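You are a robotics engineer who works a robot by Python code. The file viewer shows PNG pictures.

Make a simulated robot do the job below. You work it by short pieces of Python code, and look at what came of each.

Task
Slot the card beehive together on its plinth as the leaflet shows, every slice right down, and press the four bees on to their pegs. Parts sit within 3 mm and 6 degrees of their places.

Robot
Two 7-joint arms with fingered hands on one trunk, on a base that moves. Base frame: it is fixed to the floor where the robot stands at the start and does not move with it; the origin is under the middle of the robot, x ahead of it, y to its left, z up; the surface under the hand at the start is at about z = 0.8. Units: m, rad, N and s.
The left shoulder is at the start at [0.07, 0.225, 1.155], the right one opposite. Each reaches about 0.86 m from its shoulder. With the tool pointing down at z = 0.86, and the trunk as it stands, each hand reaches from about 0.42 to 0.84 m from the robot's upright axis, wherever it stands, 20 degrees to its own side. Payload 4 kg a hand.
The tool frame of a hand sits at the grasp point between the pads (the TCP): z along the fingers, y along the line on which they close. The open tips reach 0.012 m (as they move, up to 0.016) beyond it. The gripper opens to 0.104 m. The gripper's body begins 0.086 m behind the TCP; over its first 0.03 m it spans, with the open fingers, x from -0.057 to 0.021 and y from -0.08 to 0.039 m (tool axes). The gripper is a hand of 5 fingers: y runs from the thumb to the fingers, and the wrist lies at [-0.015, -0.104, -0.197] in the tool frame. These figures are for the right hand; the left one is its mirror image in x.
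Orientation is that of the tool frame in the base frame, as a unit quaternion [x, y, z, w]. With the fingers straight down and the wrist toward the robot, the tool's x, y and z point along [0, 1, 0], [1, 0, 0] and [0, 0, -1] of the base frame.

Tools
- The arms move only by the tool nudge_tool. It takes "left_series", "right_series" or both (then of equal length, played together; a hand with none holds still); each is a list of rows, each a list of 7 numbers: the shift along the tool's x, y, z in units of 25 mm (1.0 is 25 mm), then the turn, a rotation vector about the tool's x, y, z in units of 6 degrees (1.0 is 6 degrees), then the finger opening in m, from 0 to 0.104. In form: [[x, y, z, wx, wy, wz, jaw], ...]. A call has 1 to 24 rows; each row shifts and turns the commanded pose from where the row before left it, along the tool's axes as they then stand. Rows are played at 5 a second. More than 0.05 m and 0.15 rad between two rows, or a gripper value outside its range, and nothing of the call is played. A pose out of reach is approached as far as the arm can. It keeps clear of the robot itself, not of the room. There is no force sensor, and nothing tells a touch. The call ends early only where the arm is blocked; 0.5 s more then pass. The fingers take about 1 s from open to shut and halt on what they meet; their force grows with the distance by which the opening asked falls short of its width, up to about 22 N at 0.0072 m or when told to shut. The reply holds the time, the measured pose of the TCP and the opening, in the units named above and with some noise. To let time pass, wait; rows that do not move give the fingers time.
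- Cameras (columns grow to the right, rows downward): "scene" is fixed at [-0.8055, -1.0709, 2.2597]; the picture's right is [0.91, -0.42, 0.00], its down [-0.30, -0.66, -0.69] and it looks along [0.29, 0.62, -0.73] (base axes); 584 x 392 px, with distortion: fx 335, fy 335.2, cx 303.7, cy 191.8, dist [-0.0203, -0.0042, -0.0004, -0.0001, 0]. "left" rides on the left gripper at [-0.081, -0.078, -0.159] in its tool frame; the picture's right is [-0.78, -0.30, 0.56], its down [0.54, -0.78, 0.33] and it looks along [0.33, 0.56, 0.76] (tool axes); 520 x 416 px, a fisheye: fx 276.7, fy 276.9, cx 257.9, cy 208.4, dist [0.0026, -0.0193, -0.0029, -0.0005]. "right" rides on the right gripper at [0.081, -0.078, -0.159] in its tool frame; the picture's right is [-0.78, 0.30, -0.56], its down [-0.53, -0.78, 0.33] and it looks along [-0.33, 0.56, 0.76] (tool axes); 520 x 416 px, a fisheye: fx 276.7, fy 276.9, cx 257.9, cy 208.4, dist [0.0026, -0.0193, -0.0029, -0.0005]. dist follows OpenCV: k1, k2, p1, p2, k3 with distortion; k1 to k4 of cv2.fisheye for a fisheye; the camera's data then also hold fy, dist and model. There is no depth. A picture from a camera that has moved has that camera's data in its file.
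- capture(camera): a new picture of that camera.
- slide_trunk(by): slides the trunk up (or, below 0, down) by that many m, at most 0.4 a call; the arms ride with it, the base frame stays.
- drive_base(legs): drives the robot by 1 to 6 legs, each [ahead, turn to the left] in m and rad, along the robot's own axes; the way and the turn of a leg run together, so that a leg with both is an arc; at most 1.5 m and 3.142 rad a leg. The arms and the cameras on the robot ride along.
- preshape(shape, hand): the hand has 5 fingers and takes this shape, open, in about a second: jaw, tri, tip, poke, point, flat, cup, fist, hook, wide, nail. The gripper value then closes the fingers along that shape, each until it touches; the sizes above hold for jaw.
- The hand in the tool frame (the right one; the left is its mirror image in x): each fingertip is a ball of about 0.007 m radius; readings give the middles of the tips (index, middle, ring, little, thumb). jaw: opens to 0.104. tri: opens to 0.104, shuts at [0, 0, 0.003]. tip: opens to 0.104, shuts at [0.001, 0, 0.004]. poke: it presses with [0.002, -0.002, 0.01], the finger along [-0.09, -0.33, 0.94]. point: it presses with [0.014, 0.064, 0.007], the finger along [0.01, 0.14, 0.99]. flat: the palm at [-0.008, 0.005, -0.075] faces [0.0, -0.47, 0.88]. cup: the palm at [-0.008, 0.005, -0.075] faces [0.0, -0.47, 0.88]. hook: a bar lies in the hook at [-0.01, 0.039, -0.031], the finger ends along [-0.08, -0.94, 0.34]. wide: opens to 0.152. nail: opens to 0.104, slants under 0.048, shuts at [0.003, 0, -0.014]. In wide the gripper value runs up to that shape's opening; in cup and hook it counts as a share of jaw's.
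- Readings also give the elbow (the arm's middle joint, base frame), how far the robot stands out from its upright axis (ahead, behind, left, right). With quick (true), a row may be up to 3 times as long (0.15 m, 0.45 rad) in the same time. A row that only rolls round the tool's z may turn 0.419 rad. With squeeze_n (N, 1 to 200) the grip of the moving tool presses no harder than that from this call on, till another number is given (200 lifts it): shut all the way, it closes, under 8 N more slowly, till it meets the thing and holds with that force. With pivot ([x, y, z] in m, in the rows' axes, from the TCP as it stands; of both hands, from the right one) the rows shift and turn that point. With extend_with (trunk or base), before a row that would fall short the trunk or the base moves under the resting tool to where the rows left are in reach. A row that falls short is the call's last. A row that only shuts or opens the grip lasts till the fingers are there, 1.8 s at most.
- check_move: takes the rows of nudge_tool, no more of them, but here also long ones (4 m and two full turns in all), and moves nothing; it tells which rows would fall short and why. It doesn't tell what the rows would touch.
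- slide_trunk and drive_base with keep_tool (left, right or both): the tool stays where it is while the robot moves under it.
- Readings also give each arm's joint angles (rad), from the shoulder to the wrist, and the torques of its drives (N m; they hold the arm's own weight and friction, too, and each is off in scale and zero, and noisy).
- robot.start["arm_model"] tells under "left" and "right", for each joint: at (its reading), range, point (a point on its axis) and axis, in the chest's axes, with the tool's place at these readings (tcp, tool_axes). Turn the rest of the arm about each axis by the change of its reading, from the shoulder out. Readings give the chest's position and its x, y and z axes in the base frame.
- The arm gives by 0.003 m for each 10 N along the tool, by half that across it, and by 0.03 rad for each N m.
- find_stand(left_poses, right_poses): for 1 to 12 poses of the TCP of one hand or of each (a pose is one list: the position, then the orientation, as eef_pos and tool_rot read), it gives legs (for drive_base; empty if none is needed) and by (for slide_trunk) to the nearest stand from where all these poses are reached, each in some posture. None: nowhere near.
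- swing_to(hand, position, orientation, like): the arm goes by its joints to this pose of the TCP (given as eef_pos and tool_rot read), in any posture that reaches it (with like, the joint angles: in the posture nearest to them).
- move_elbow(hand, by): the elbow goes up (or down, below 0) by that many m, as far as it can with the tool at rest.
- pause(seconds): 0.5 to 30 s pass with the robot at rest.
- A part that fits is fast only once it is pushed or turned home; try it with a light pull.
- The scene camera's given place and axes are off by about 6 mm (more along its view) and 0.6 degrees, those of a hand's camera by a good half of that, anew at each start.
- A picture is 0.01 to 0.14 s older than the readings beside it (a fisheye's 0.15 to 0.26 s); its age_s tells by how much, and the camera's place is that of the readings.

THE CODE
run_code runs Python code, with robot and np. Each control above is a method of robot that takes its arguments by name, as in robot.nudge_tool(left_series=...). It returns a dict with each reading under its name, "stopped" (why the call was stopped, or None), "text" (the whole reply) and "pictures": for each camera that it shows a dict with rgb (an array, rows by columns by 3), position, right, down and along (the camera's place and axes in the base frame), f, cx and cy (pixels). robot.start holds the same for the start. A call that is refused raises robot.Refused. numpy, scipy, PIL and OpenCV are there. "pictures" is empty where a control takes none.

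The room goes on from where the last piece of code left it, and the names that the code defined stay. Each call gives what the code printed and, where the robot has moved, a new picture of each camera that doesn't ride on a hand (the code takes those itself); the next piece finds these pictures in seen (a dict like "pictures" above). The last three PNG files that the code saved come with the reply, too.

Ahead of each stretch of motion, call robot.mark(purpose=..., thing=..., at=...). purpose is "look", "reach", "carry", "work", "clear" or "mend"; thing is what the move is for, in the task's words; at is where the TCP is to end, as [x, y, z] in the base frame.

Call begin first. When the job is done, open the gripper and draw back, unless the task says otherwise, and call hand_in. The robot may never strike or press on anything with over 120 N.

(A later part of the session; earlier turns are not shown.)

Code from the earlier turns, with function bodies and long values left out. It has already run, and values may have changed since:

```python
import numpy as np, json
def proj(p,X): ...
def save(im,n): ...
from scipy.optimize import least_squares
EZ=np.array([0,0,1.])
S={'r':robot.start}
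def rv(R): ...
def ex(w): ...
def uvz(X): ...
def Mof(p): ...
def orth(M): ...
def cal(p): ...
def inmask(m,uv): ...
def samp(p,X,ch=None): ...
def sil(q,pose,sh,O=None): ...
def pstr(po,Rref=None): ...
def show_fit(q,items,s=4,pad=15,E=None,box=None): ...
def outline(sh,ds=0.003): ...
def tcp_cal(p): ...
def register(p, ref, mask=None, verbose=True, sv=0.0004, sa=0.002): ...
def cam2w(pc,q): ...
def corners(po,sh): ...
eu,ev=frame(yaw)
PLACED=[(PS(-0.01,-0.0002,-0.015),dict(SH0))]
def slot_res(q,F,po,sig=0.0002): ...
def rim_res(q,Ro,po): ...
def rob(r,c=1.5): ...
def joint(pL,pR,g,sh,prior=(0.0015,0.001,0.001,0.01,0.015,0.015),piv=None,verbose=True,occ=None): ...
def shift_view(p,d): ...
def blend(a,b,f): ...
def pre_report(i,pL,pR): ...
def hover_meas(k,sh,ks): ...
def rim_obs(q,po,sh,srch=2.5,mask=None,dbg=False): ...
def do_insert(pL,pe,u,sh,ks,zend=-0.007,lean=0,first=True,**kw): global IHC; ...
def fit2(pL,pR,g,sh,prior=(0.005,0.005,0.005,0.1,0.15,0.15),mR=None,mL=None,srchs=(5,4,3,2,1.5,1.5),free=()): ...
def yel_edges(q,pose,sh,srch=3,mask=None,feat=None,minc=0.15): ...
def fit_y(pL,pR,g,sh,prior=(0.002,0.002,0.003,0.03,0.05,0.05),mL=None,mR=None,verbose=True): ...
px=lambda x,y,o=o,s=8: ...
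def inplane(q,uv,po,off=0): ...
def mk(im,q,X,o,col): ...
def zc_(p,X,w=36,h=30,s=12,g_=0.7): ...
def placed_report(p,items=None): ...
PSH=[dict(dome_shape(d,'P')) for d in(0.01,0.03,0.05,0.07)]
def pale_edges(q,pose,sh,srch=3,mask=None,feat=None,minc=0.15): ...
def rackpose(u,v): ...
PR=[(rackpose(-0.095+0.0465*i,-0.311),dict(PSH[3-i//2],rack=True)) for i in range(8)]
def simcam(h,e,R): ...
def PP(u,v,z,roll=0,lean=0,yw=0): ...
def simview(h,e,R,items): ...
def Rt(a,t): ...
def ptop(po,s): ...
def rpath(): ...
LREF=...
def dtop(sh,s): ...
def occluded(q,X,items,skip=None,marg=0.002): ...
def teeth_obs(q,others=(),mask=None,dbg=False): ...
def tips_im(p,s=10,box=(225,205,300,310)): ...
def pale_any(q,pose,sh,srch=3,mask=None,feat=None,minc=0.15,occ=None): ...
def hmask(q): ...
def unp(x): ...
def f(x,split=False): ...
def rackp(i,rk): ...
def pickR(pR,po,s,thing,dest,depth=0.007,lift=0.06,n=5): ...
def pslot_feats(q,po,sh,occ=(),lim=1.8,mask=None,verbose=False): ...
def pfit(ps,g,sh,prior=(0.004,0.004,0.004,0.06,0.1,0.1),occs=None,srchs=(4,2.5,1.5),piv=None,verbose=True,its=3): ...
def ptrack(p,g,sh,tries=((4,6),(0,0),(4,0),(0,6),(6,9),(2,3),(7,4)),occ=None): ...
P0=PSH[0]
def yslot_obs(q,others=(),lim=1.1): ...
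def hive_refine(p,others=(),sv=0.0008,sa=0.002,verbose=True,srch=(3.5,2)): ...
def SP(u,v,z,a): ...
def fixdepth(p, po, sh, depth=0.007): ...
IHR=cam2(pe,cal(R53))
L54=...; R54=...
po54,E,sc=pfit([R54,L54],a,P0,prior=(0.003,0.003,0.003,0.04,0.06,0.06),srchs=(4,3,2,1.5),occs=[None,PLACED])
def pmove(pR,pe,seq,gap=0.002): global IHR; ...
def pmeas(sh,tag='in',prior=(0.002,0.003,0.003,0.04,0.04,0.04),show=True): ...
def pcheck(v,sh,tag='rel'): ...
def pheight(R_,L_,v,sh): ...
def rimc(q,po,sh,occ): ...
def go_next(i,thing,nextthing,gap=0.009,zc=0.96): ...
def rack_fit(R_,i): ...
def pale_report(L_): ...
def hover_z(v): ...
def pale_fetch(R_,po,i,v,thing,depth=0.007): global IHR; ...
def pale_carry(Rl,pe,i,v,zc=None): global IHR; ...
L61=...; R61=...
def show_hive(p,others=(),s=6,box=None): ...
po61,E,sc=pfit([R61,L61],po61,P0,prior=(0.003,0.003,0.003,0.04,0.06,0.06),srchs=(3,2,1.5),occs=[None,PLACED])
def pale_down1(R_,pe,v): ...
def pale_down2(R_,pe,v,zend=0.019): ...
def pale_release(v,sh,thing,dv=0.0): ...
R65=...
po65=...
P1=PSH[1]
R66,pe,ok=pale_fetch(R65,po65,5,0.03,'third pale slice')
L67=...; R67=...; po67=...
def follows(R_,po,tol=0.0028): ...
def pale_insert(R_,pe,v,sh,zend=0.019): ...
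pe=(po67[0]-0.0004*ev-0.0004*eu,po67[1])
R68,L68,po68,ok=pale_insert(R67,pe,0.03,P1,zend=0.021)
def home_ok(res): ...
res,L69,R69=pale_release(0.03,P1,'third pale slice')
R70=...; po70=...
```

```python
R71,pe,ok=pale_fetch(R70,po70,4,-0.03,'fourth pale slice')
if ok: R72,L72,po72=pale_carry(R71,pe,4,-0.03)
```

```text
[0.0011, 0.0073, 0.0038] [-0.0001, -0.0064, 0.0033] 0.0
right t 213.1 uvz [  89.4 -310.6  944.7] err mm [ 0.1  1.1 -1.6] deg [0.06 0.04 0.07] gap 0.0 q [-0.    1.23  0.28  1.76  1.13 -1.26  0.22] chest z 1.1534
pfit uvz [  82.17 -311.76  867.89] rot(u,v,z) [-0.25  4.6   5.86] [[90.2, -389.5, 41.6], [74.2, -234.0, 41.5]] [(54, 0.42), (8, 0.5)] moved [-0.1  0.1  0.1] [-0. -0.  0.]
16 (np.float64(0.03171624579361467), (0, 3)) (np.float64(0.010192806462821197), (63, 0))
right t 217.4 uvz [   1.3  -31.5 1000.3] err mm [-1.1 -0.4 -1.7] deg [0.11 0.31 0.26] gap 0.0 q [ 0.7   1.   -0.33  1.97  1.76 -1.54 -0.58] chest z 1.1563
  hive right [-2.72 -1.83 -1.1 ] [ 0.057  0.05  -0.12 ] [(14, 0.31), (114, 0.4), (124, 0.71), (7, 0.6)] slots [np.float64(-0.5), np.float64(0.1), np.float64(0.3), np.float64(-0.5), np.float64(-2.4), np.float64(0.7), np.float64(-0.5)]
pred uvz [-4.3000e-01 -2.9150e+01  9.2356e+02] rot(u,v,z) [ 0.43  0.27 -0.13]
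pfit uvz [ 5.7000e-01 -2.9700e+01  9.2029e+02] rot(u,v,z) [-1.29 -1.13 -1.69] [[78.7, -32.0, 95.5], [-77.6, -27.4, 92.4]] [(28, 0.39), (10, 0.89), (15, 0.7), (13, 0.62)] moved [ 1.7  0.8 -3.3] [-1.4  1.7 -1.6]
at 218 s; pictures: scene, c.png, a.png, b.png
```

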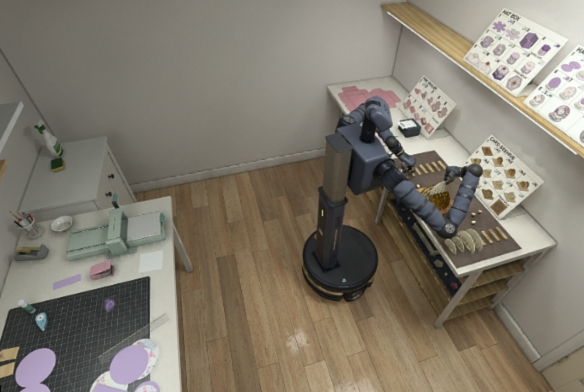

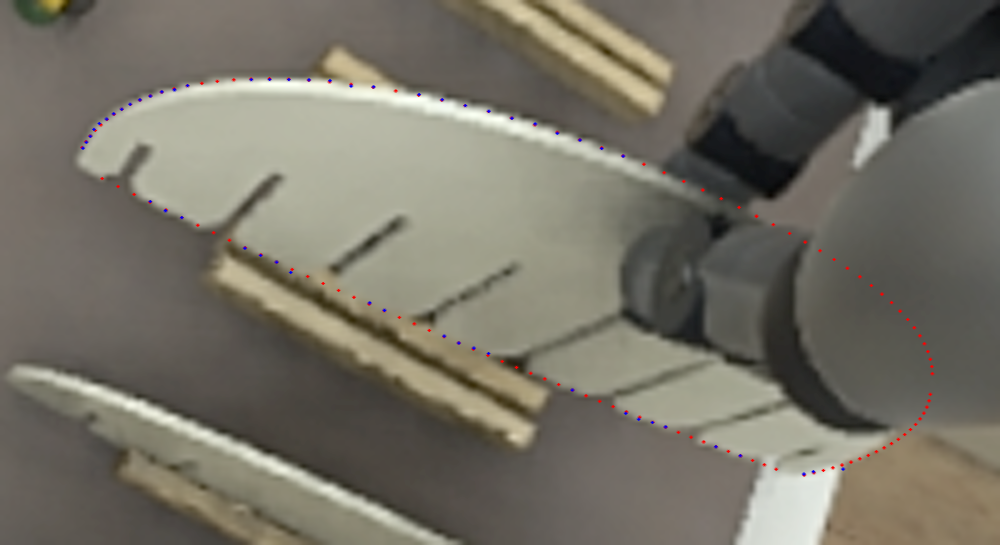

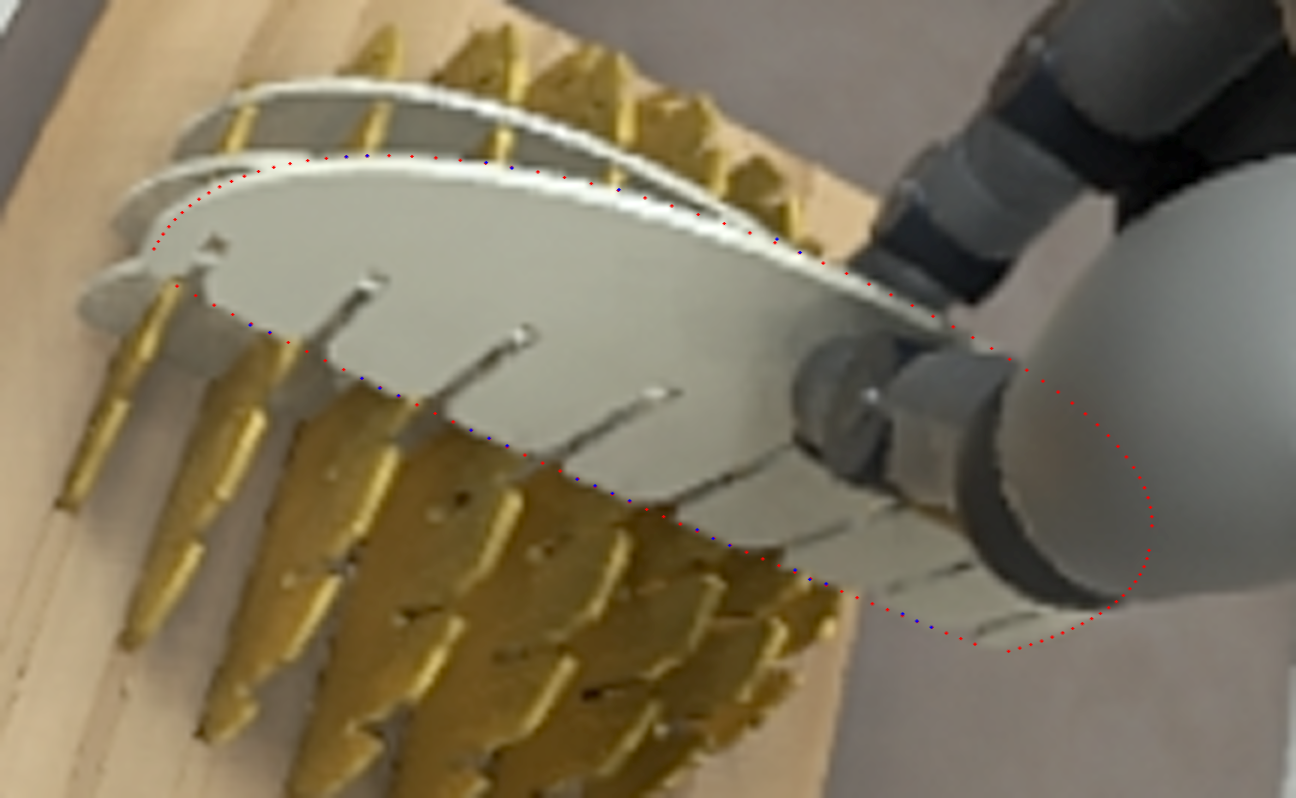

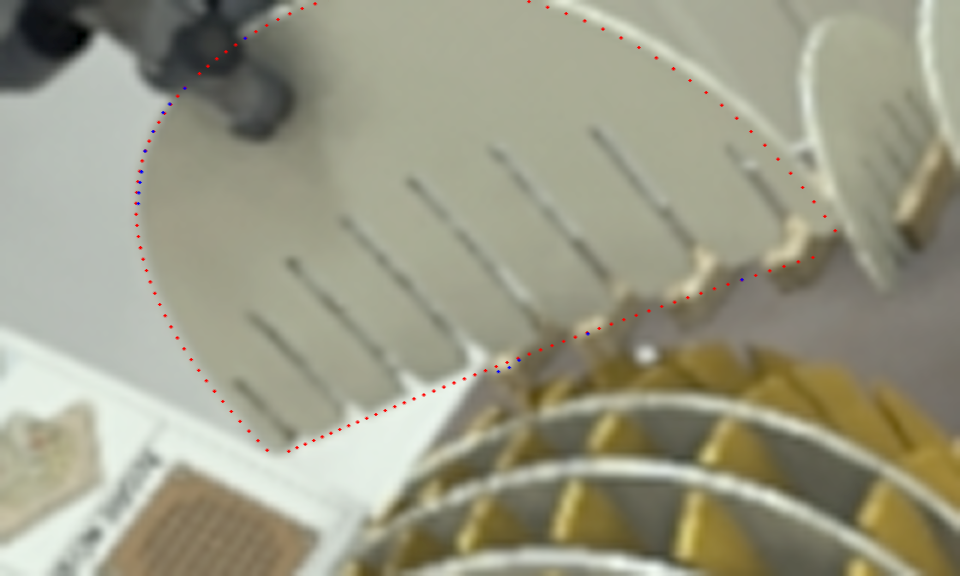

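```python
def pend_feats(q,po,sh,occ=()):
    out=[];m=hmask(q);d=po[1].T@(q['position']-po[0]);off=np.sign(d[0])*sh['t']/2
    for c in np.arange(-0.07,0.071,0.02):
        if abs(c)>sh['w']-0.005 or abs((c-d[1])/d[0])>2.2: continue
        he=float(dtop(sh,c))*0.5+0.0005;hh=he+np.arange(-0.008,0.00801,0.00025);ss=np.arange(-0.007,0.00701,0.00035)
        X=po[0]+off*po[1][:,0]+(c+ss)[:,None,None]*po[1][:,1]+hh[None,:,None]*po[1][:,2]
        if he<0.012 or dtop(sh,abs(c)+0.007)<he+0.009: continue
        if not inmask(m,proj(q,X)).all() or (occ and occluded(q,X[::8,::8].reshape(-1,3),occ).any()): continue
        C=samp(q,X);f=np.linspace(0,1,len(ss))[:,None,None];B=C[:4].mean(0)[None]*(1-f)+C[-4:].mean(0)[None]*f
        D=np.linalg.norm(C-B,axis=2)[8:-8].max(0);D=D-np.median(D[-10:])
        if D.max()<14: continue
        j=np.where(D>0.4*D.max())[0].max()
        if j>len(D)-8 or j<8: continue
        lv=0.5*D[max(0,j-14):j+1].max();j=np.where(D>lv)[0].max()
        if j>len(D)-3: continue
        h=hh[j]+0.00025*(D[j]-lv)/(D[j]-D[j+1]);P_=po[0]+off*po[1][:,0]+c*po[1][:,1]
        uv=proj(q,P_+h*po[1][:,2]);tg=proj(q,P_+(h+0.001)*po[1][:,2])-uv;out.append((off,c,he,*uv,*(tg/np.linalg.norm(tg)),h-he))
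    return np.array(out).reshape(-1,8)
def pfit(ps,g,sh,prior=(0.004,0.004,0.004,0.06,0.1,0.1),occs=None,srchs=(4,2.5,1.5),piv=None,verbose=True,its=3):
    qs=[cal(p) for p in ps];occs=occs or [None]*len(qs);po=g;piv=np.array([0,0,sh['k']*sh['w']-0.01]) if piv is None else piv;O=outline(sh)
    shb=dict(sh,w=sh['w']+0.0002,k=(sh['k']*sh['w']+0.0004)/(sh['w']+0.0002))
    def un(x):
        R=g[1]@ex(x[3:]);return g[0]+g[1]@(piv+x[:3])-R@piv,R
    x=np.zeros(6)
    for it,sr in enumerate(list(srchs)+[1.5]*(its-len(srchs))):
        E=[pale_any(q,po,sh,sr,None,o) for q,o in zip(qs,occs)]
        F=[pslot_feats(q,po,sh,o or ()) if it>0 else [] for q,o in zip(qs,occs)]
        N=[pend_feats(q,po,sh,o or ()) for q,o in zip(qs,occs)];RM=[]
        for q,o in zip(qs,occs):
            Ro=rim_obs(q,po,shb,min(sr,2.5),hmask(q))
            if len(Ro) and o: Ro=Ro[~occluded(q,po[0]+Ro[:,0:1]*po[1][:,1]+Ro[:,1:2]*po[1][:,2],o)]
            RM.append(Ro)
        def f(x,split=False):
            p_=un(x);R=[]
            for q,e,F_,n_,Ro in zip(qs,E,F,N,RM):
                _,uv,nn,_=sil(q,p_,sh,O);i=e[:,0].astype(int);R+=[rob(((e[:,1:]-uv[i])*nn[i]).sum(1)/0.35),slot_res(q,F_,p_,0.0005)]
                R.append(rob(((proj(q,p_[0]+n_[:,:3]@p_[1].T)-n_[:,3:5])*n_[:,5:7]).sum(1)/0.35) if len(n_) else np.zeros(0));R.append(rob(rim_res(q,Ro,p_)/0.4))
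            return R if split else np.concatenate(R+[x/np.array(prior)])
        so=least_squares(f,x,x_scale=[0.001]*3+[0.01]*3);x=so.x;po=un(x)
    rs=f(x,True);score=sum((np.abs(r)<1.2).sum() for r in rs)
    if verbose: print('pfit',pstr(po),[c.tolist() for c in corners(po,sh)],[(len(r),round(float(np.abs(r).mean()),2)) if len(r) else 0 for r in rs],'moved',(x[:3]*1e3).round(1),np.degrees(x[3:]).round(1),'ends',[(n_[:,7]*1e3).round(1).tolist() for n_ in N])
    return po,E,score
for R_,L_,po,sh,oc in((R54,L54,po54,P0,PLACED[:8]),(R61,L61,po61,P0,PLACED[:9]),(R67,L67,po67,P1,PLACED[:10])):
    pfit([R_,L_],po,sh,prior=(0.003,0.003,0.003,0.04,0.06,0.06),srchs=(3,2,1.5),occs=[oc,oc])
g=cam2w(IHR,cal(R72))
po72,E,sc=pfit([R72,L72],g,P1,prior=(0.003,0.003,0.003,0.04,0.06,0.06),srchs=(3,2,1.5,1.5),occs=[PLACED,PLACED])
save(show_fit(cal(R72),[(po72,P1)],6,E=E[0],pad=25),'a.png');save(show_fit(cal(L72),[(po72,P1)],6,E=E[1],pad=22),'b.png')
```

```text
pfit uvz [ -2.3   10.95 921.01] rot(u,v,z) [-0.79 -0.42 -1.83] [[80.7, 8.3, 95.3], [-85.3, 13.6, 94.1]] [(66, 0.53), (10, 0.91), (4, 0.46), (39, 0.25), (56, 0.95), (14, 1.25), (8, 0.41), (37, 0.5)] moved [ 0.   0.1 -0.1] [0.  0.1 0.1] ends [[-0.2, 0.1, 0.6, 0.4], [0.2, -0.1, -0.3, -0.1, -0.2, -0.1, -0.1, -0.1]]
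pfit uvz [ 6.6000e-01 -8.0000e+00  9.2298e+02] rot(u,v,z) [-0.27 -0.86 -0.49] [[83.7, -8.7, 97.9], [-82.4, -7.3, 95.4]] [(61, 0.6), (10, 1.03), (4, 1.03), (41, 0.31), (31, 0.87), (14, 1.09), (8, 0.89), (19, 1.39)] moved [-0.1  0.5  0.2] [-0.2  0.   0.1] ends [[-4.5, 0.5, 0.2, -0.1], [-4.2, 0.3, 0.3, -0.4, -0.1, -0.0, -0.5, -0.4]]
pfit uvz [3.9000e-01 3.1890e+01 9.2022e+02] rot(u,v,z) [-0.51 -0.56  0.3 ] [[78.6, 32.3, 94.6], [-77.8, 31.5, 93.1]] [(56, 0.57), (9, 1.45), (3, 0.5), (39, 0.25), (45, 0.96), (14, 1.37), (6, 0.25), (39, 0.62)] moved [ 0.2  0.1 -0.3] [0.1 0.1 0.1] ends [[-0.4, 0.1, 0.6], [0.2, -0.0, 0.1, -0.1, -0.1, -0.0]]
pfit uvz [ -1.12 -29.93 921.25] rot(u,v,z) [-1.22  1.52 -0.81] [[77.0, -31.1, 92.8], [-79.3, -28.8, 97.0]] [(29, 0.65), (10, 1.51), (3, 1.09), (39, 0.41), (12, 0.9), (13, 1.11), (6, 1.42), (14, 1.03)] moved [ 1.3 -1.  -2.4] [ 1.3  1.6 -0.7] ends [[0.9, 0.9, 0.4], [1.2, 1.4, 0.7, 0.3, -0.8, -0.9]]
at 218 s; pictures: a.png, b.png
```

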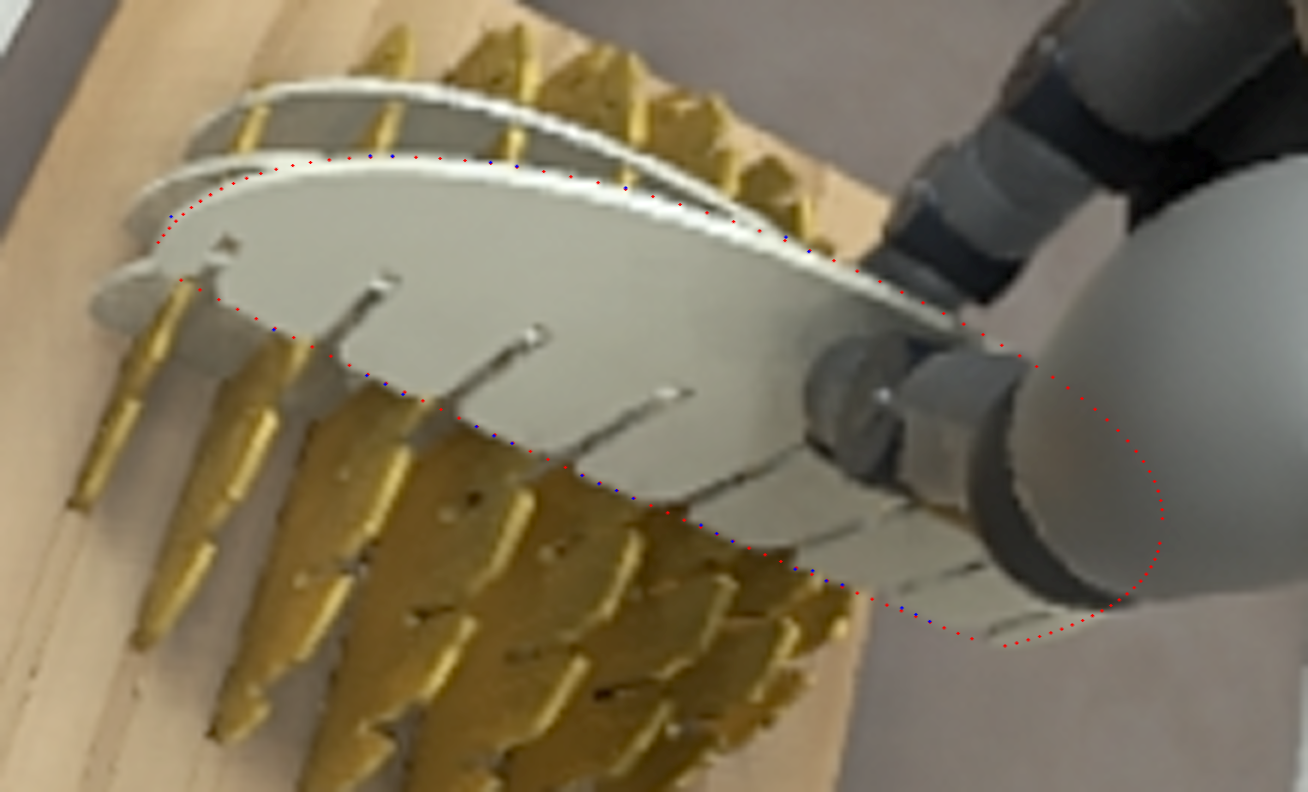

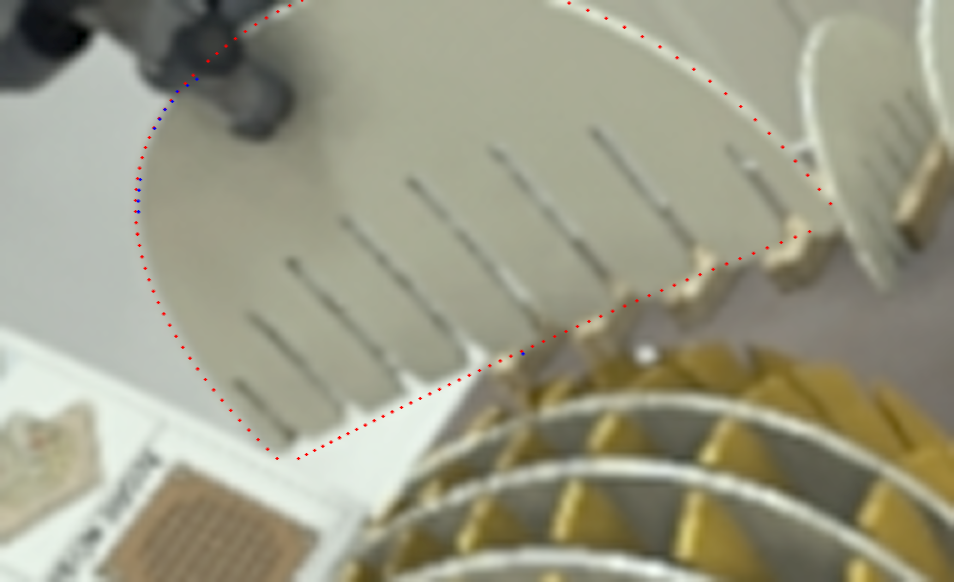

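```python
register(L72,LREF);pale_report(L72)
b,E,sc=pfit([L72],g,P1,prior=(0.003,0.003,0.003,0.04,0.06,0.06),srchs=(3,2,1.5,1.5),occs=[PLACED])
a,E2,sc=pfit([R72],g,P1,prior=(0.003,0.003,0.003,0.04,0.06,0.06),srchs=(3,2,1.5,1.5),occs=[PLACED])
save(show_hive(L72,[(b,P1)],5),'a.png');save(show_hive(R72,[(a,P1)],6),'b.png');print(uvz(tcp_cal(R72)[0]),ptop(a,P1),ptop(b,P1))
```

```text
reg 740 [ 0.22  0.11 -0.57] [-0.008  0.004  0.001] med 0.037
  pale 10 36 1.16
  pale -10 36 1.16
  pale 30 35 1.14
pfit uvz [ -4.6  -24.04 921.82] rot(u,v,z) [ 1.76  0.83 -1.56] [[73.6, -26.2, 94.3], [-82.8, -21.9, 96.7]] [(16, 0.56), (12, 0.81), (6, 1.01), (13, 0.78)] moved [ 3.3  3.5 -1.8] [ 0.6 -1.3 -1.4] ends [[0.6, 0.9, 0.3, 0.4, -0.2, 0.2]]
pfit uvz [ -1.82 -31.71 926.1 ] rot(u,v,z) [-0.65  1.5  -0.73] [[76.3, -32.7, 97.7], [-80.0, -30.7, 101.8]] [(28, 0.47), (9, 0.18), (3, 1.24), (38, 0.45)] moved [-1.1 -0.2  2.5] [ 1.2  1.1 -0.6] ends [[0.8, 1.0, 0.5]]
[-1.24728850e-04 -2.93955247e-02  1.00089950e+00] [ 4.00164070e-04 -3.07643699e-02  1.01098488e+00] [-0.00340165 -0.02666894  1.00669538]
at 218 s; pictures: a.png, b.png
```

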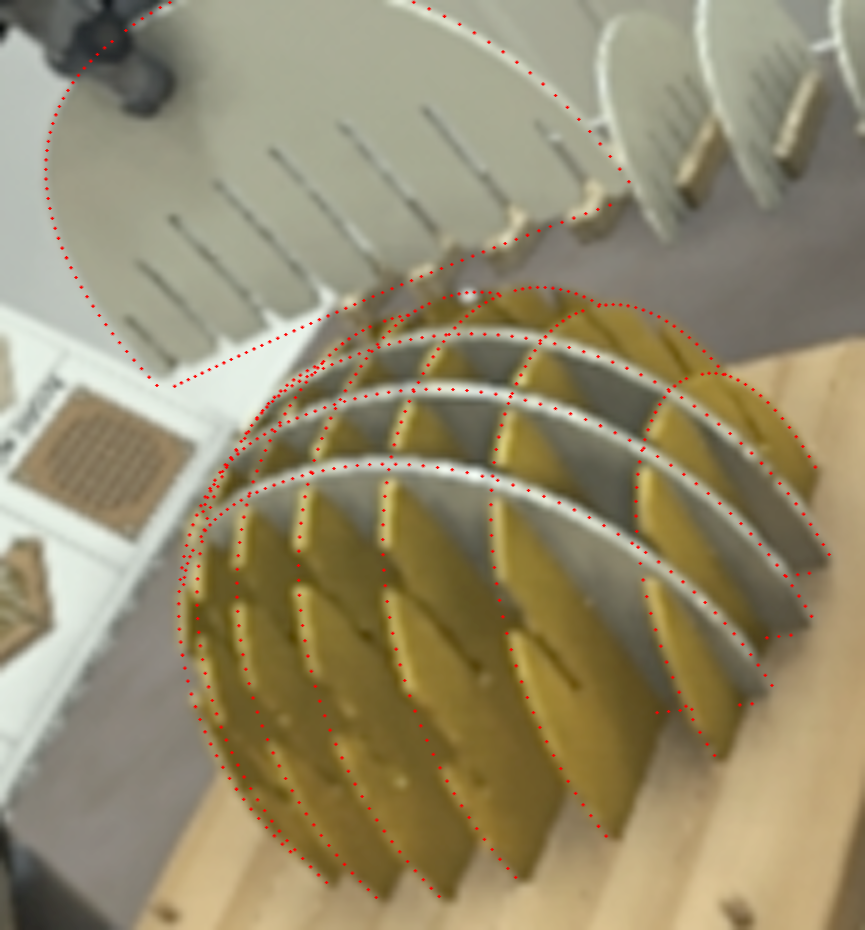

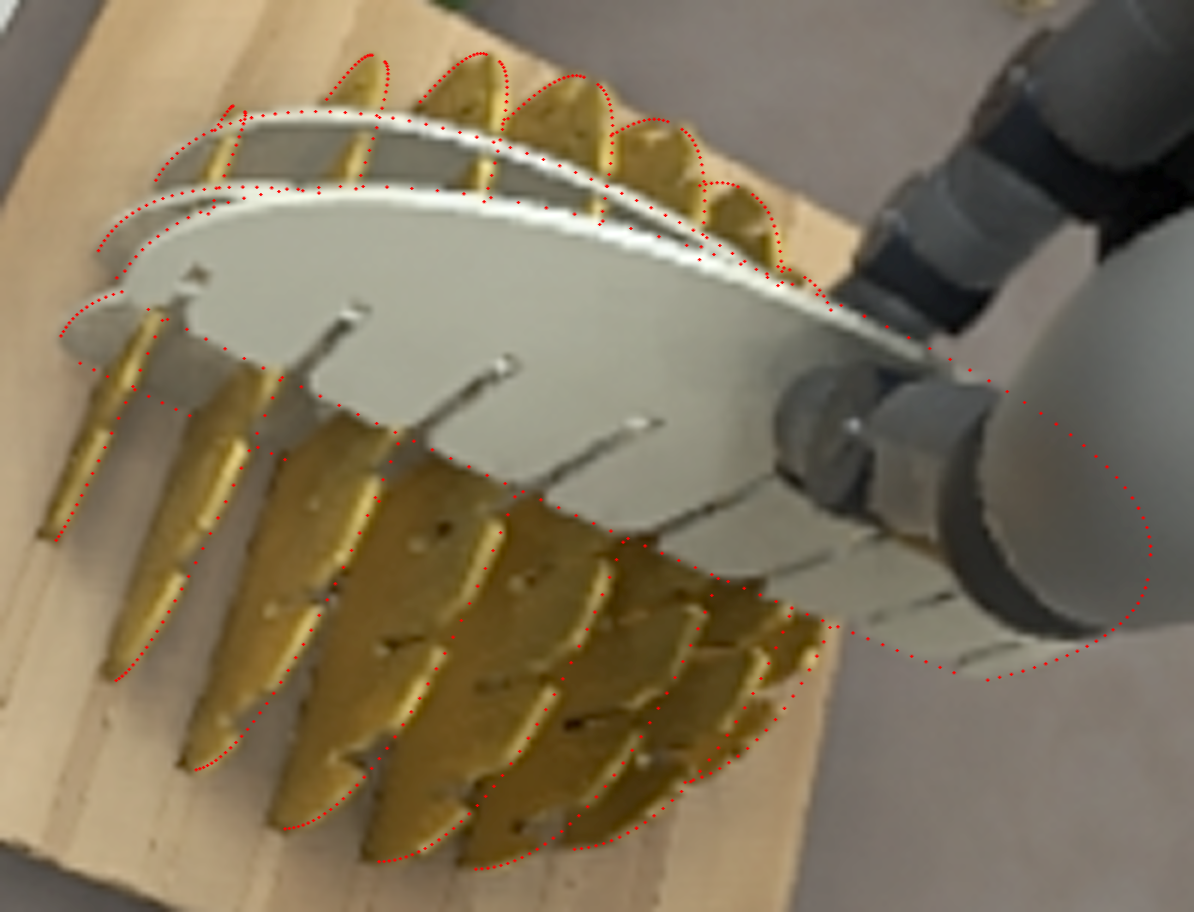

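```python
pe=PP(-0.0004,-0.0297,0.0950,roll=0.2,lean=1.0,yw=-1.1);print(pstr(pe))
R73,L73,po73,ok=pale_insert(R72,pe,-0.03,P1,zend=0.021)
```

```text
uvz [-4.0000e-01 -2.9700e+01  9.2133e+02] rot(u,v,z) [-1.    0.21 -1.1 ]
right t 220.1 uvz [  2.2 -32.7 952.5] err mm [-0.3  0.  -0.9] deg [-0.09  0.3  -0.04] gap 0.0 q [ 0.56  1.01 -0.32  1.96  1.73 -1.46 -0.7 ] chest z 1.1563
  hive right [-1.88 -0.98  1.26] [-0.057  0.077 -0.02 ] [(13, 0.18), (123, 0.34), (89, 0.64), (8, 0.89)] slots [np.float64(0.4), np.float64(0.7), np.float64(-0.1), np.float64(-0.7)]
pred uvz [  0.88 -30.1  872.41] rot(u,v,z) [-0.26 -0.06 -0.14]
pfit uvz [-3.9000e-01 -3.1310e+01  8.7286e+02] rot(u,v,z) [-0.82  1.71 -0.19] [[77.8, -31.6, 44.2], [-78.5, -31.0, 48.9]] [(23, 0.49), (2, 0.26), (3, 0.63), (38, 0.39), (27, 0.95), 0, (1, 2.2), (46, 0.48)] moved [-0.5 -1.   0.4] [ 1.8  0.6 -0. ] ends [[1.3, 0.2, 0.3], [-1.5]]
  follows dz 0.5 da 1.9
right t 222.2 uvz [  1.4 -33.4 926.5] err mm [-0.1 -0.6 -1.6] deg [-0.17  0.22 -0.22] gap 0.0 q [ 0.48  1.01 -0.32  1.97  1.7  -1.4  -0.75] chest z 1.1563
  hive right [-1.9  -1.39  0.53] [ 0.047  0.056 -0.006] [(12, 0.3), (127, 0.33), (69, 0.71), (9, 1.01)] slots [np.float64(0.4), np.float64(0.2), np.float64(-0.1), np.float64(-0.7)]
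pred uvz [ 1.2000e-01 -2.9830e+01  8.4675e+02] rot(u,v,z) [-0.11 -0.09 -0.15]
pfit uvz [-6.200e-01 -2.981e+01  8.470e+02] rot(u,v,z) [-0.08  0.1   0.5 ] [[77.6, -29.1, 20.5], [-78.8, -30.5, 20.8]] [(17, 0.56), 0, 0, (39, 0.25), (12, 1.39), 0, 0, (50, 0.3)] moved [-0.   0.5  0.2] [ 0.2 -0.   0.7] ends [[], []]
  follows dz 0.2 da 0.7
at 223 s; pictures: scene, c.png, a.png, b.png
```

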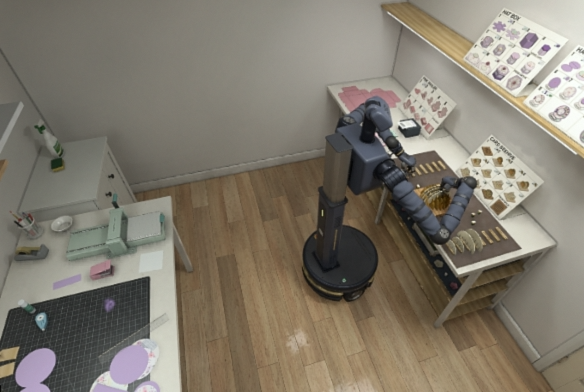

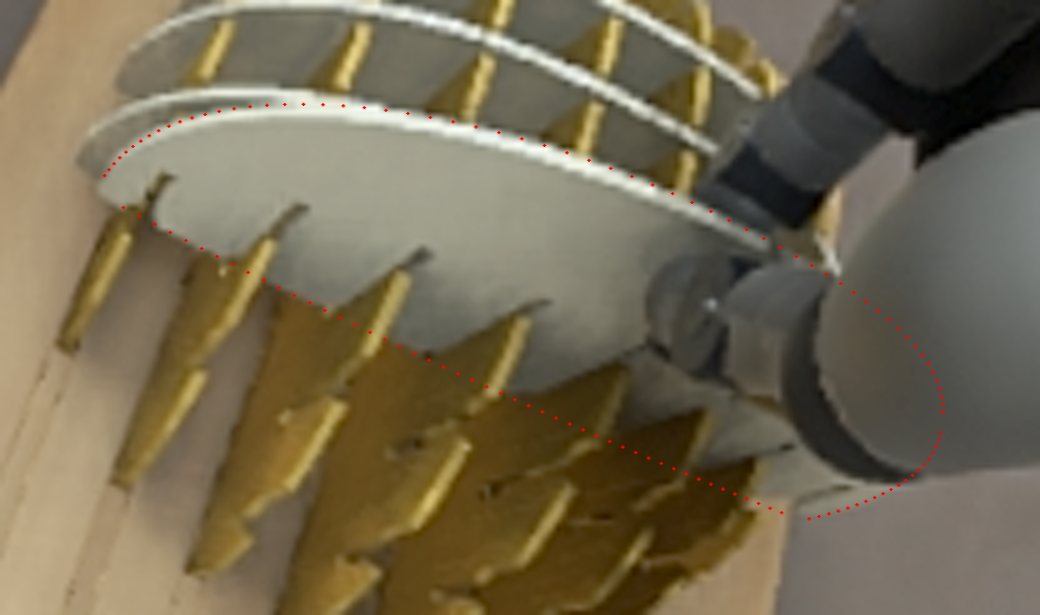

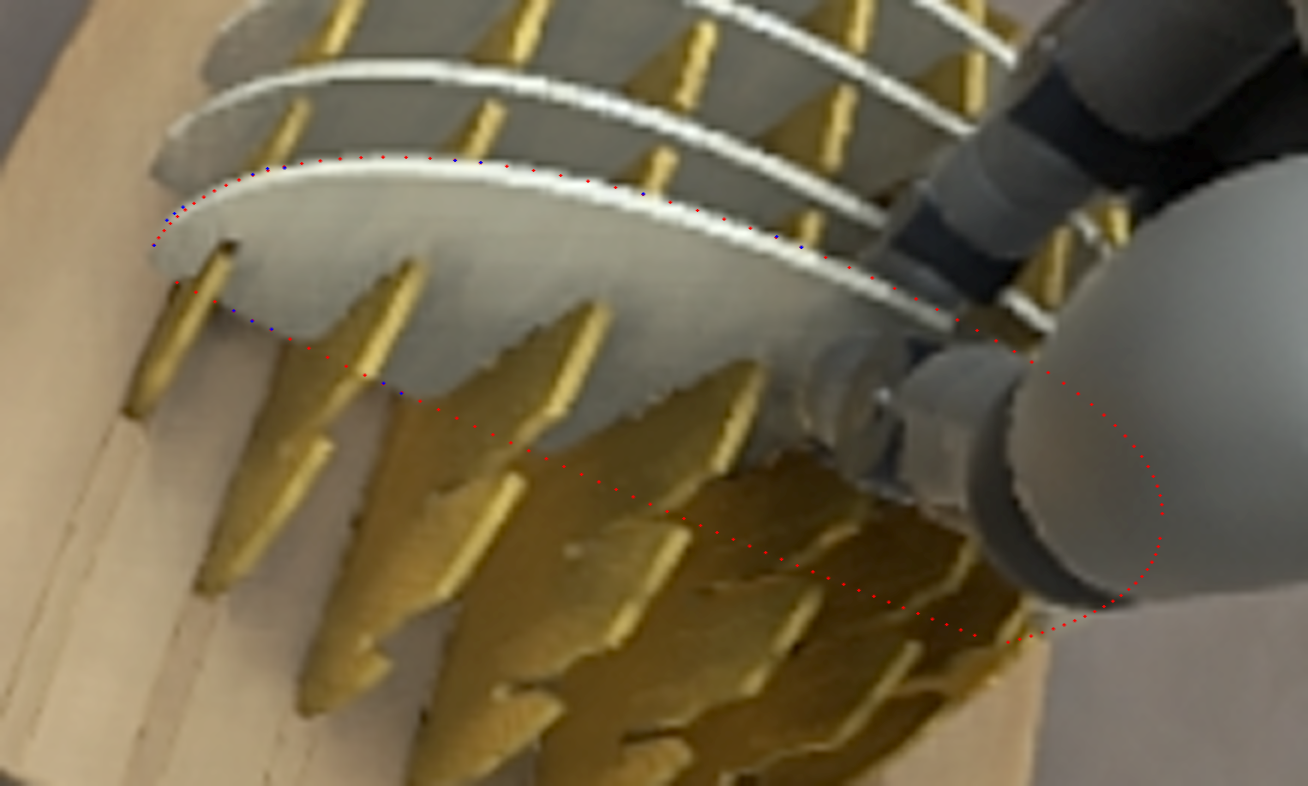

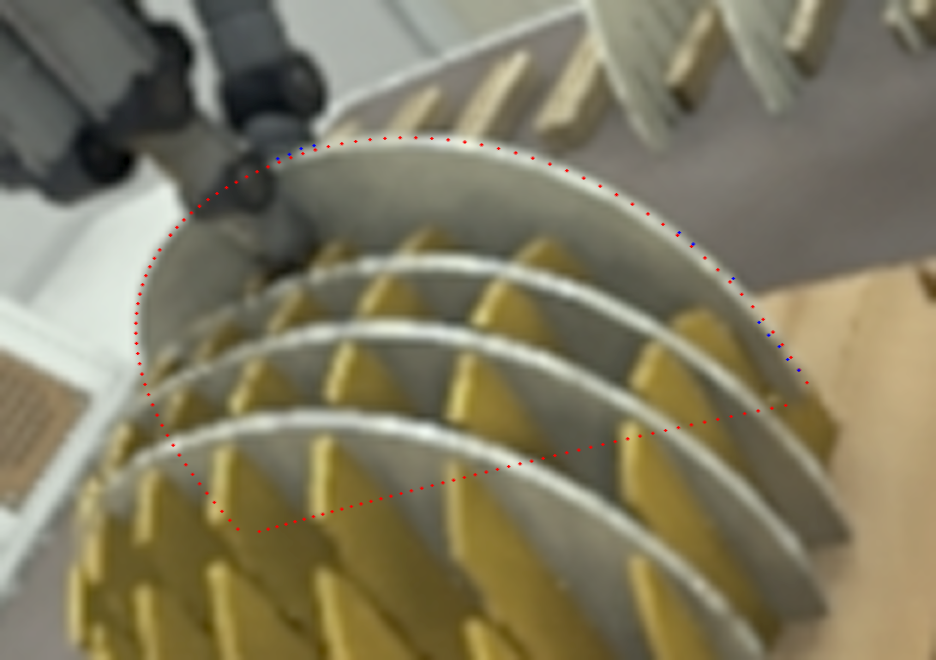

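```python
res,L74,R74=pale_release(-0.03,P1,'fourth pale slice')
if home_ok(res):
    PLACED.append((PP(0,-0.03,0),P1))
    R75,L75=go_next(3,'fourth pale slice','fifth pale slice');pale_report(L75);po75=rack_fit(R75,3);print(S['r']['right_elbow'])
```

```text
rim height [(35, 1.58), (35, 0.99)]
right t 227.9 uvz [  44.4 -311.8  901.8] err mm [ 0.2  0.3 -1.9] deg [0.21 0.06 0.09] gap 0.0137 q [-0.34  1.11  0.55  1.89  1.08 -1.22  0.2 ] chest z 1.1548
  pale 10 36 0.88
  pale -10 36 0.91
  pale 30 35 1.21
  pale -30 35 1.58
pfit uvz [  43.75 -310.89  807.12] rot(u,v,z) [ 0.08 -0.79  0.62] [[44.5, -378.6, -19.3], [43.0, -243.2, -19.1]] [(37, 0.38), (4, 0.34), (3, 0.54), (37, 0.22)] moved [-0.5  0.1  0.2] [ 0.1 -0.6  0.5] ends [[1.0, -0.1, 0.3]]
[ 0.04270023 -0.31099664  0.88341092] [ 0.04327704 -0.31112352  0.88320736] [ 0.04408685 -0.3113638   0.90052973]
[0.0373, -0.5242, 1.0188]
at 228 s; pictures: scene, c.png, a.png, b.png
```

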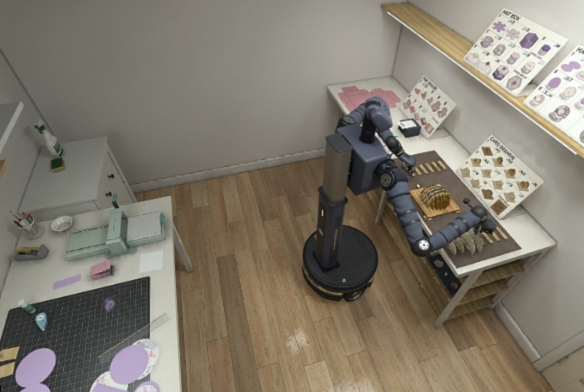

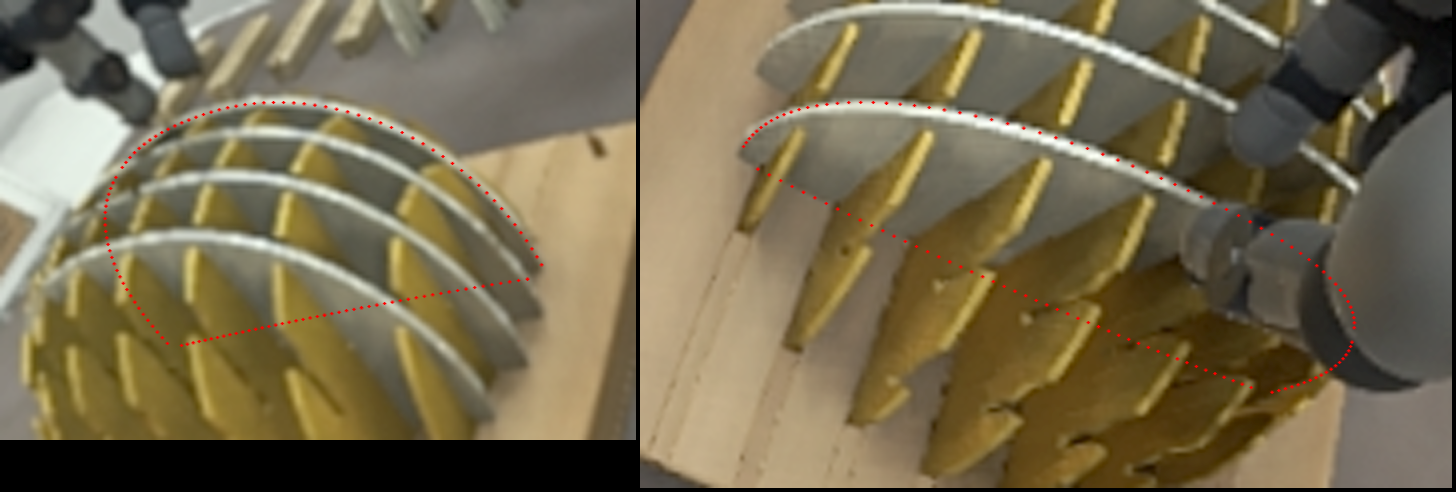

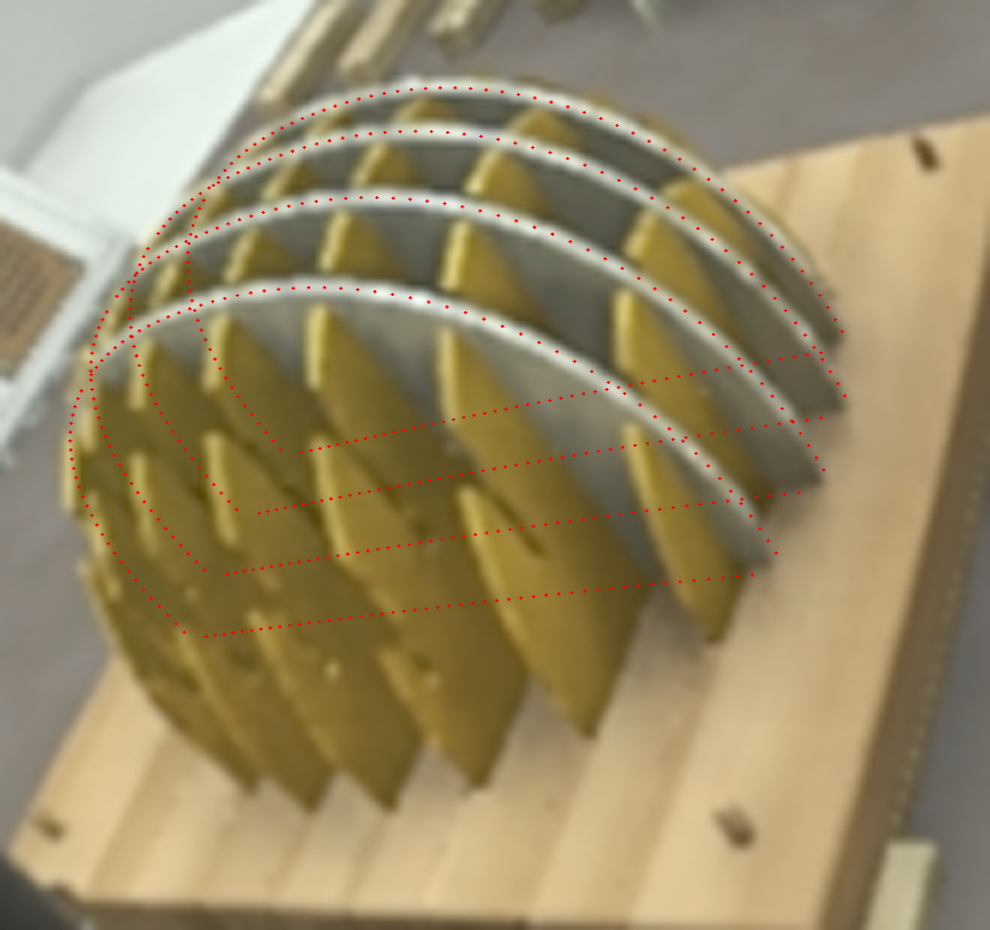

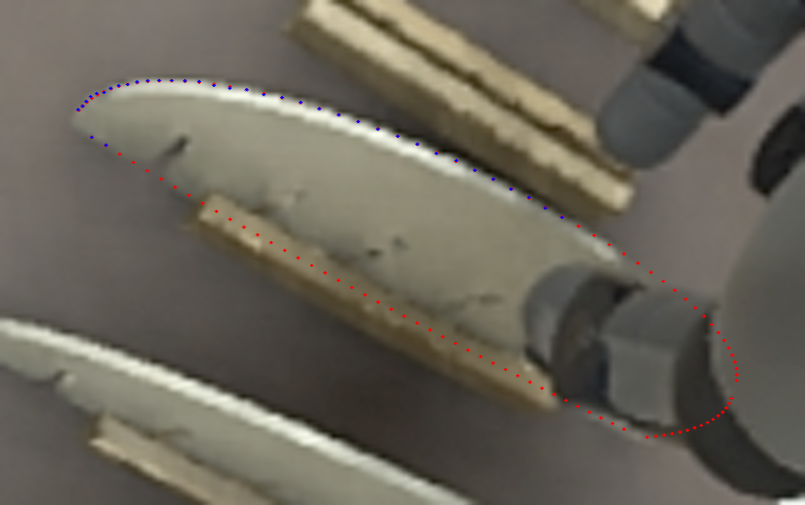

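```python
P2=PSH[2];P3=PSH[3]
R76,pe,ok=pale_fetch(R75,po75,3,0.05,'fifth pale slice',depth=0.006)
if ok:
    out=pale_carry(R76,pe,3,0.05)
    if out: R77,L77,po77=out
```

```text
[0.0017, 0.0061, 0.005] [0.0002, -0.0066, 0.0031] 0.0002
right t 231.6 uvz [  43.1 -311.9  940.1] err mm [-0.9  0.5 -0.4] deg [ 0.24  0.02 -0.11] gap 0.0002 q [-0.32  1.15  0.61  1.9   1.12 -1.3   0.22] chest z 1.1548
pfit uvz [  35.89 -311.98  869.2 ] rot(u,v,z) [0.79 4.68 6.1 ] [[43.0, -379.3, 41.6], [28.7, -244.7, 44.1]] [(38, 0.58), (5, 0.18), (3, 0.89), (35, 0.22)] moved [-0.3  0.2  0.4] [-0.1 -0.1 -0.1] ends [[1.0, -0.1, 0.7]]
16 (np.float64(0.030781946638988093), (0, 2)) (np.float64(0.009292966530779947), (63, 0))
right t 235.7 uvz [  1.5  52.5 986.6] err mm [-0.6  1.2  0.6] deg [ 0.12 -0.4   0.02] gap 0.0002 q [-0.83  2.2   0.7   2.03  2.41 -0.59 -0.85] chest z 1.1546
  hive right [-1.59 -2.17  1.55] [0.077 0.105 0.032] [(12, 0.34), (203, 0.29), (80, 0.69), (26, 0.48)] slots [np.float64(-0.3), np.float64(-0.1), np.float64(0.5), np.float64(-0.8), np.float64(-3.2), np.float64(-0.7), np.float64(-0.1), np.float64(2.6), np.float64(-1.2)]
pred uvz [  1.51  51.77 914.36] rot(u,v,z) [ 0.31 -0.63 -0.23]
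pfit uvz [  2.35  52.07 911.82] rot(u,v,z) [-0.6  -0.81  0.14] [[70.0, 52.2, 86.4], [-65.3, 51.9, 84.5]] [(50, 0.66), (5, 1.49), (3, 0.77), (34, 0.32), (35, 0.62), (10, 0.36), (6, 1.08), (29, 0.99)] moved [ 1.3 -0.6 -2.6] [-0.2  0.9  0.4] ends [[0.8, 0.0, -0.7], [0.4, 0.6, 0.6, 0.4, 0.3, -0.9]]
at 236 s; pictures: scene, c.png, a.png, b.png
```

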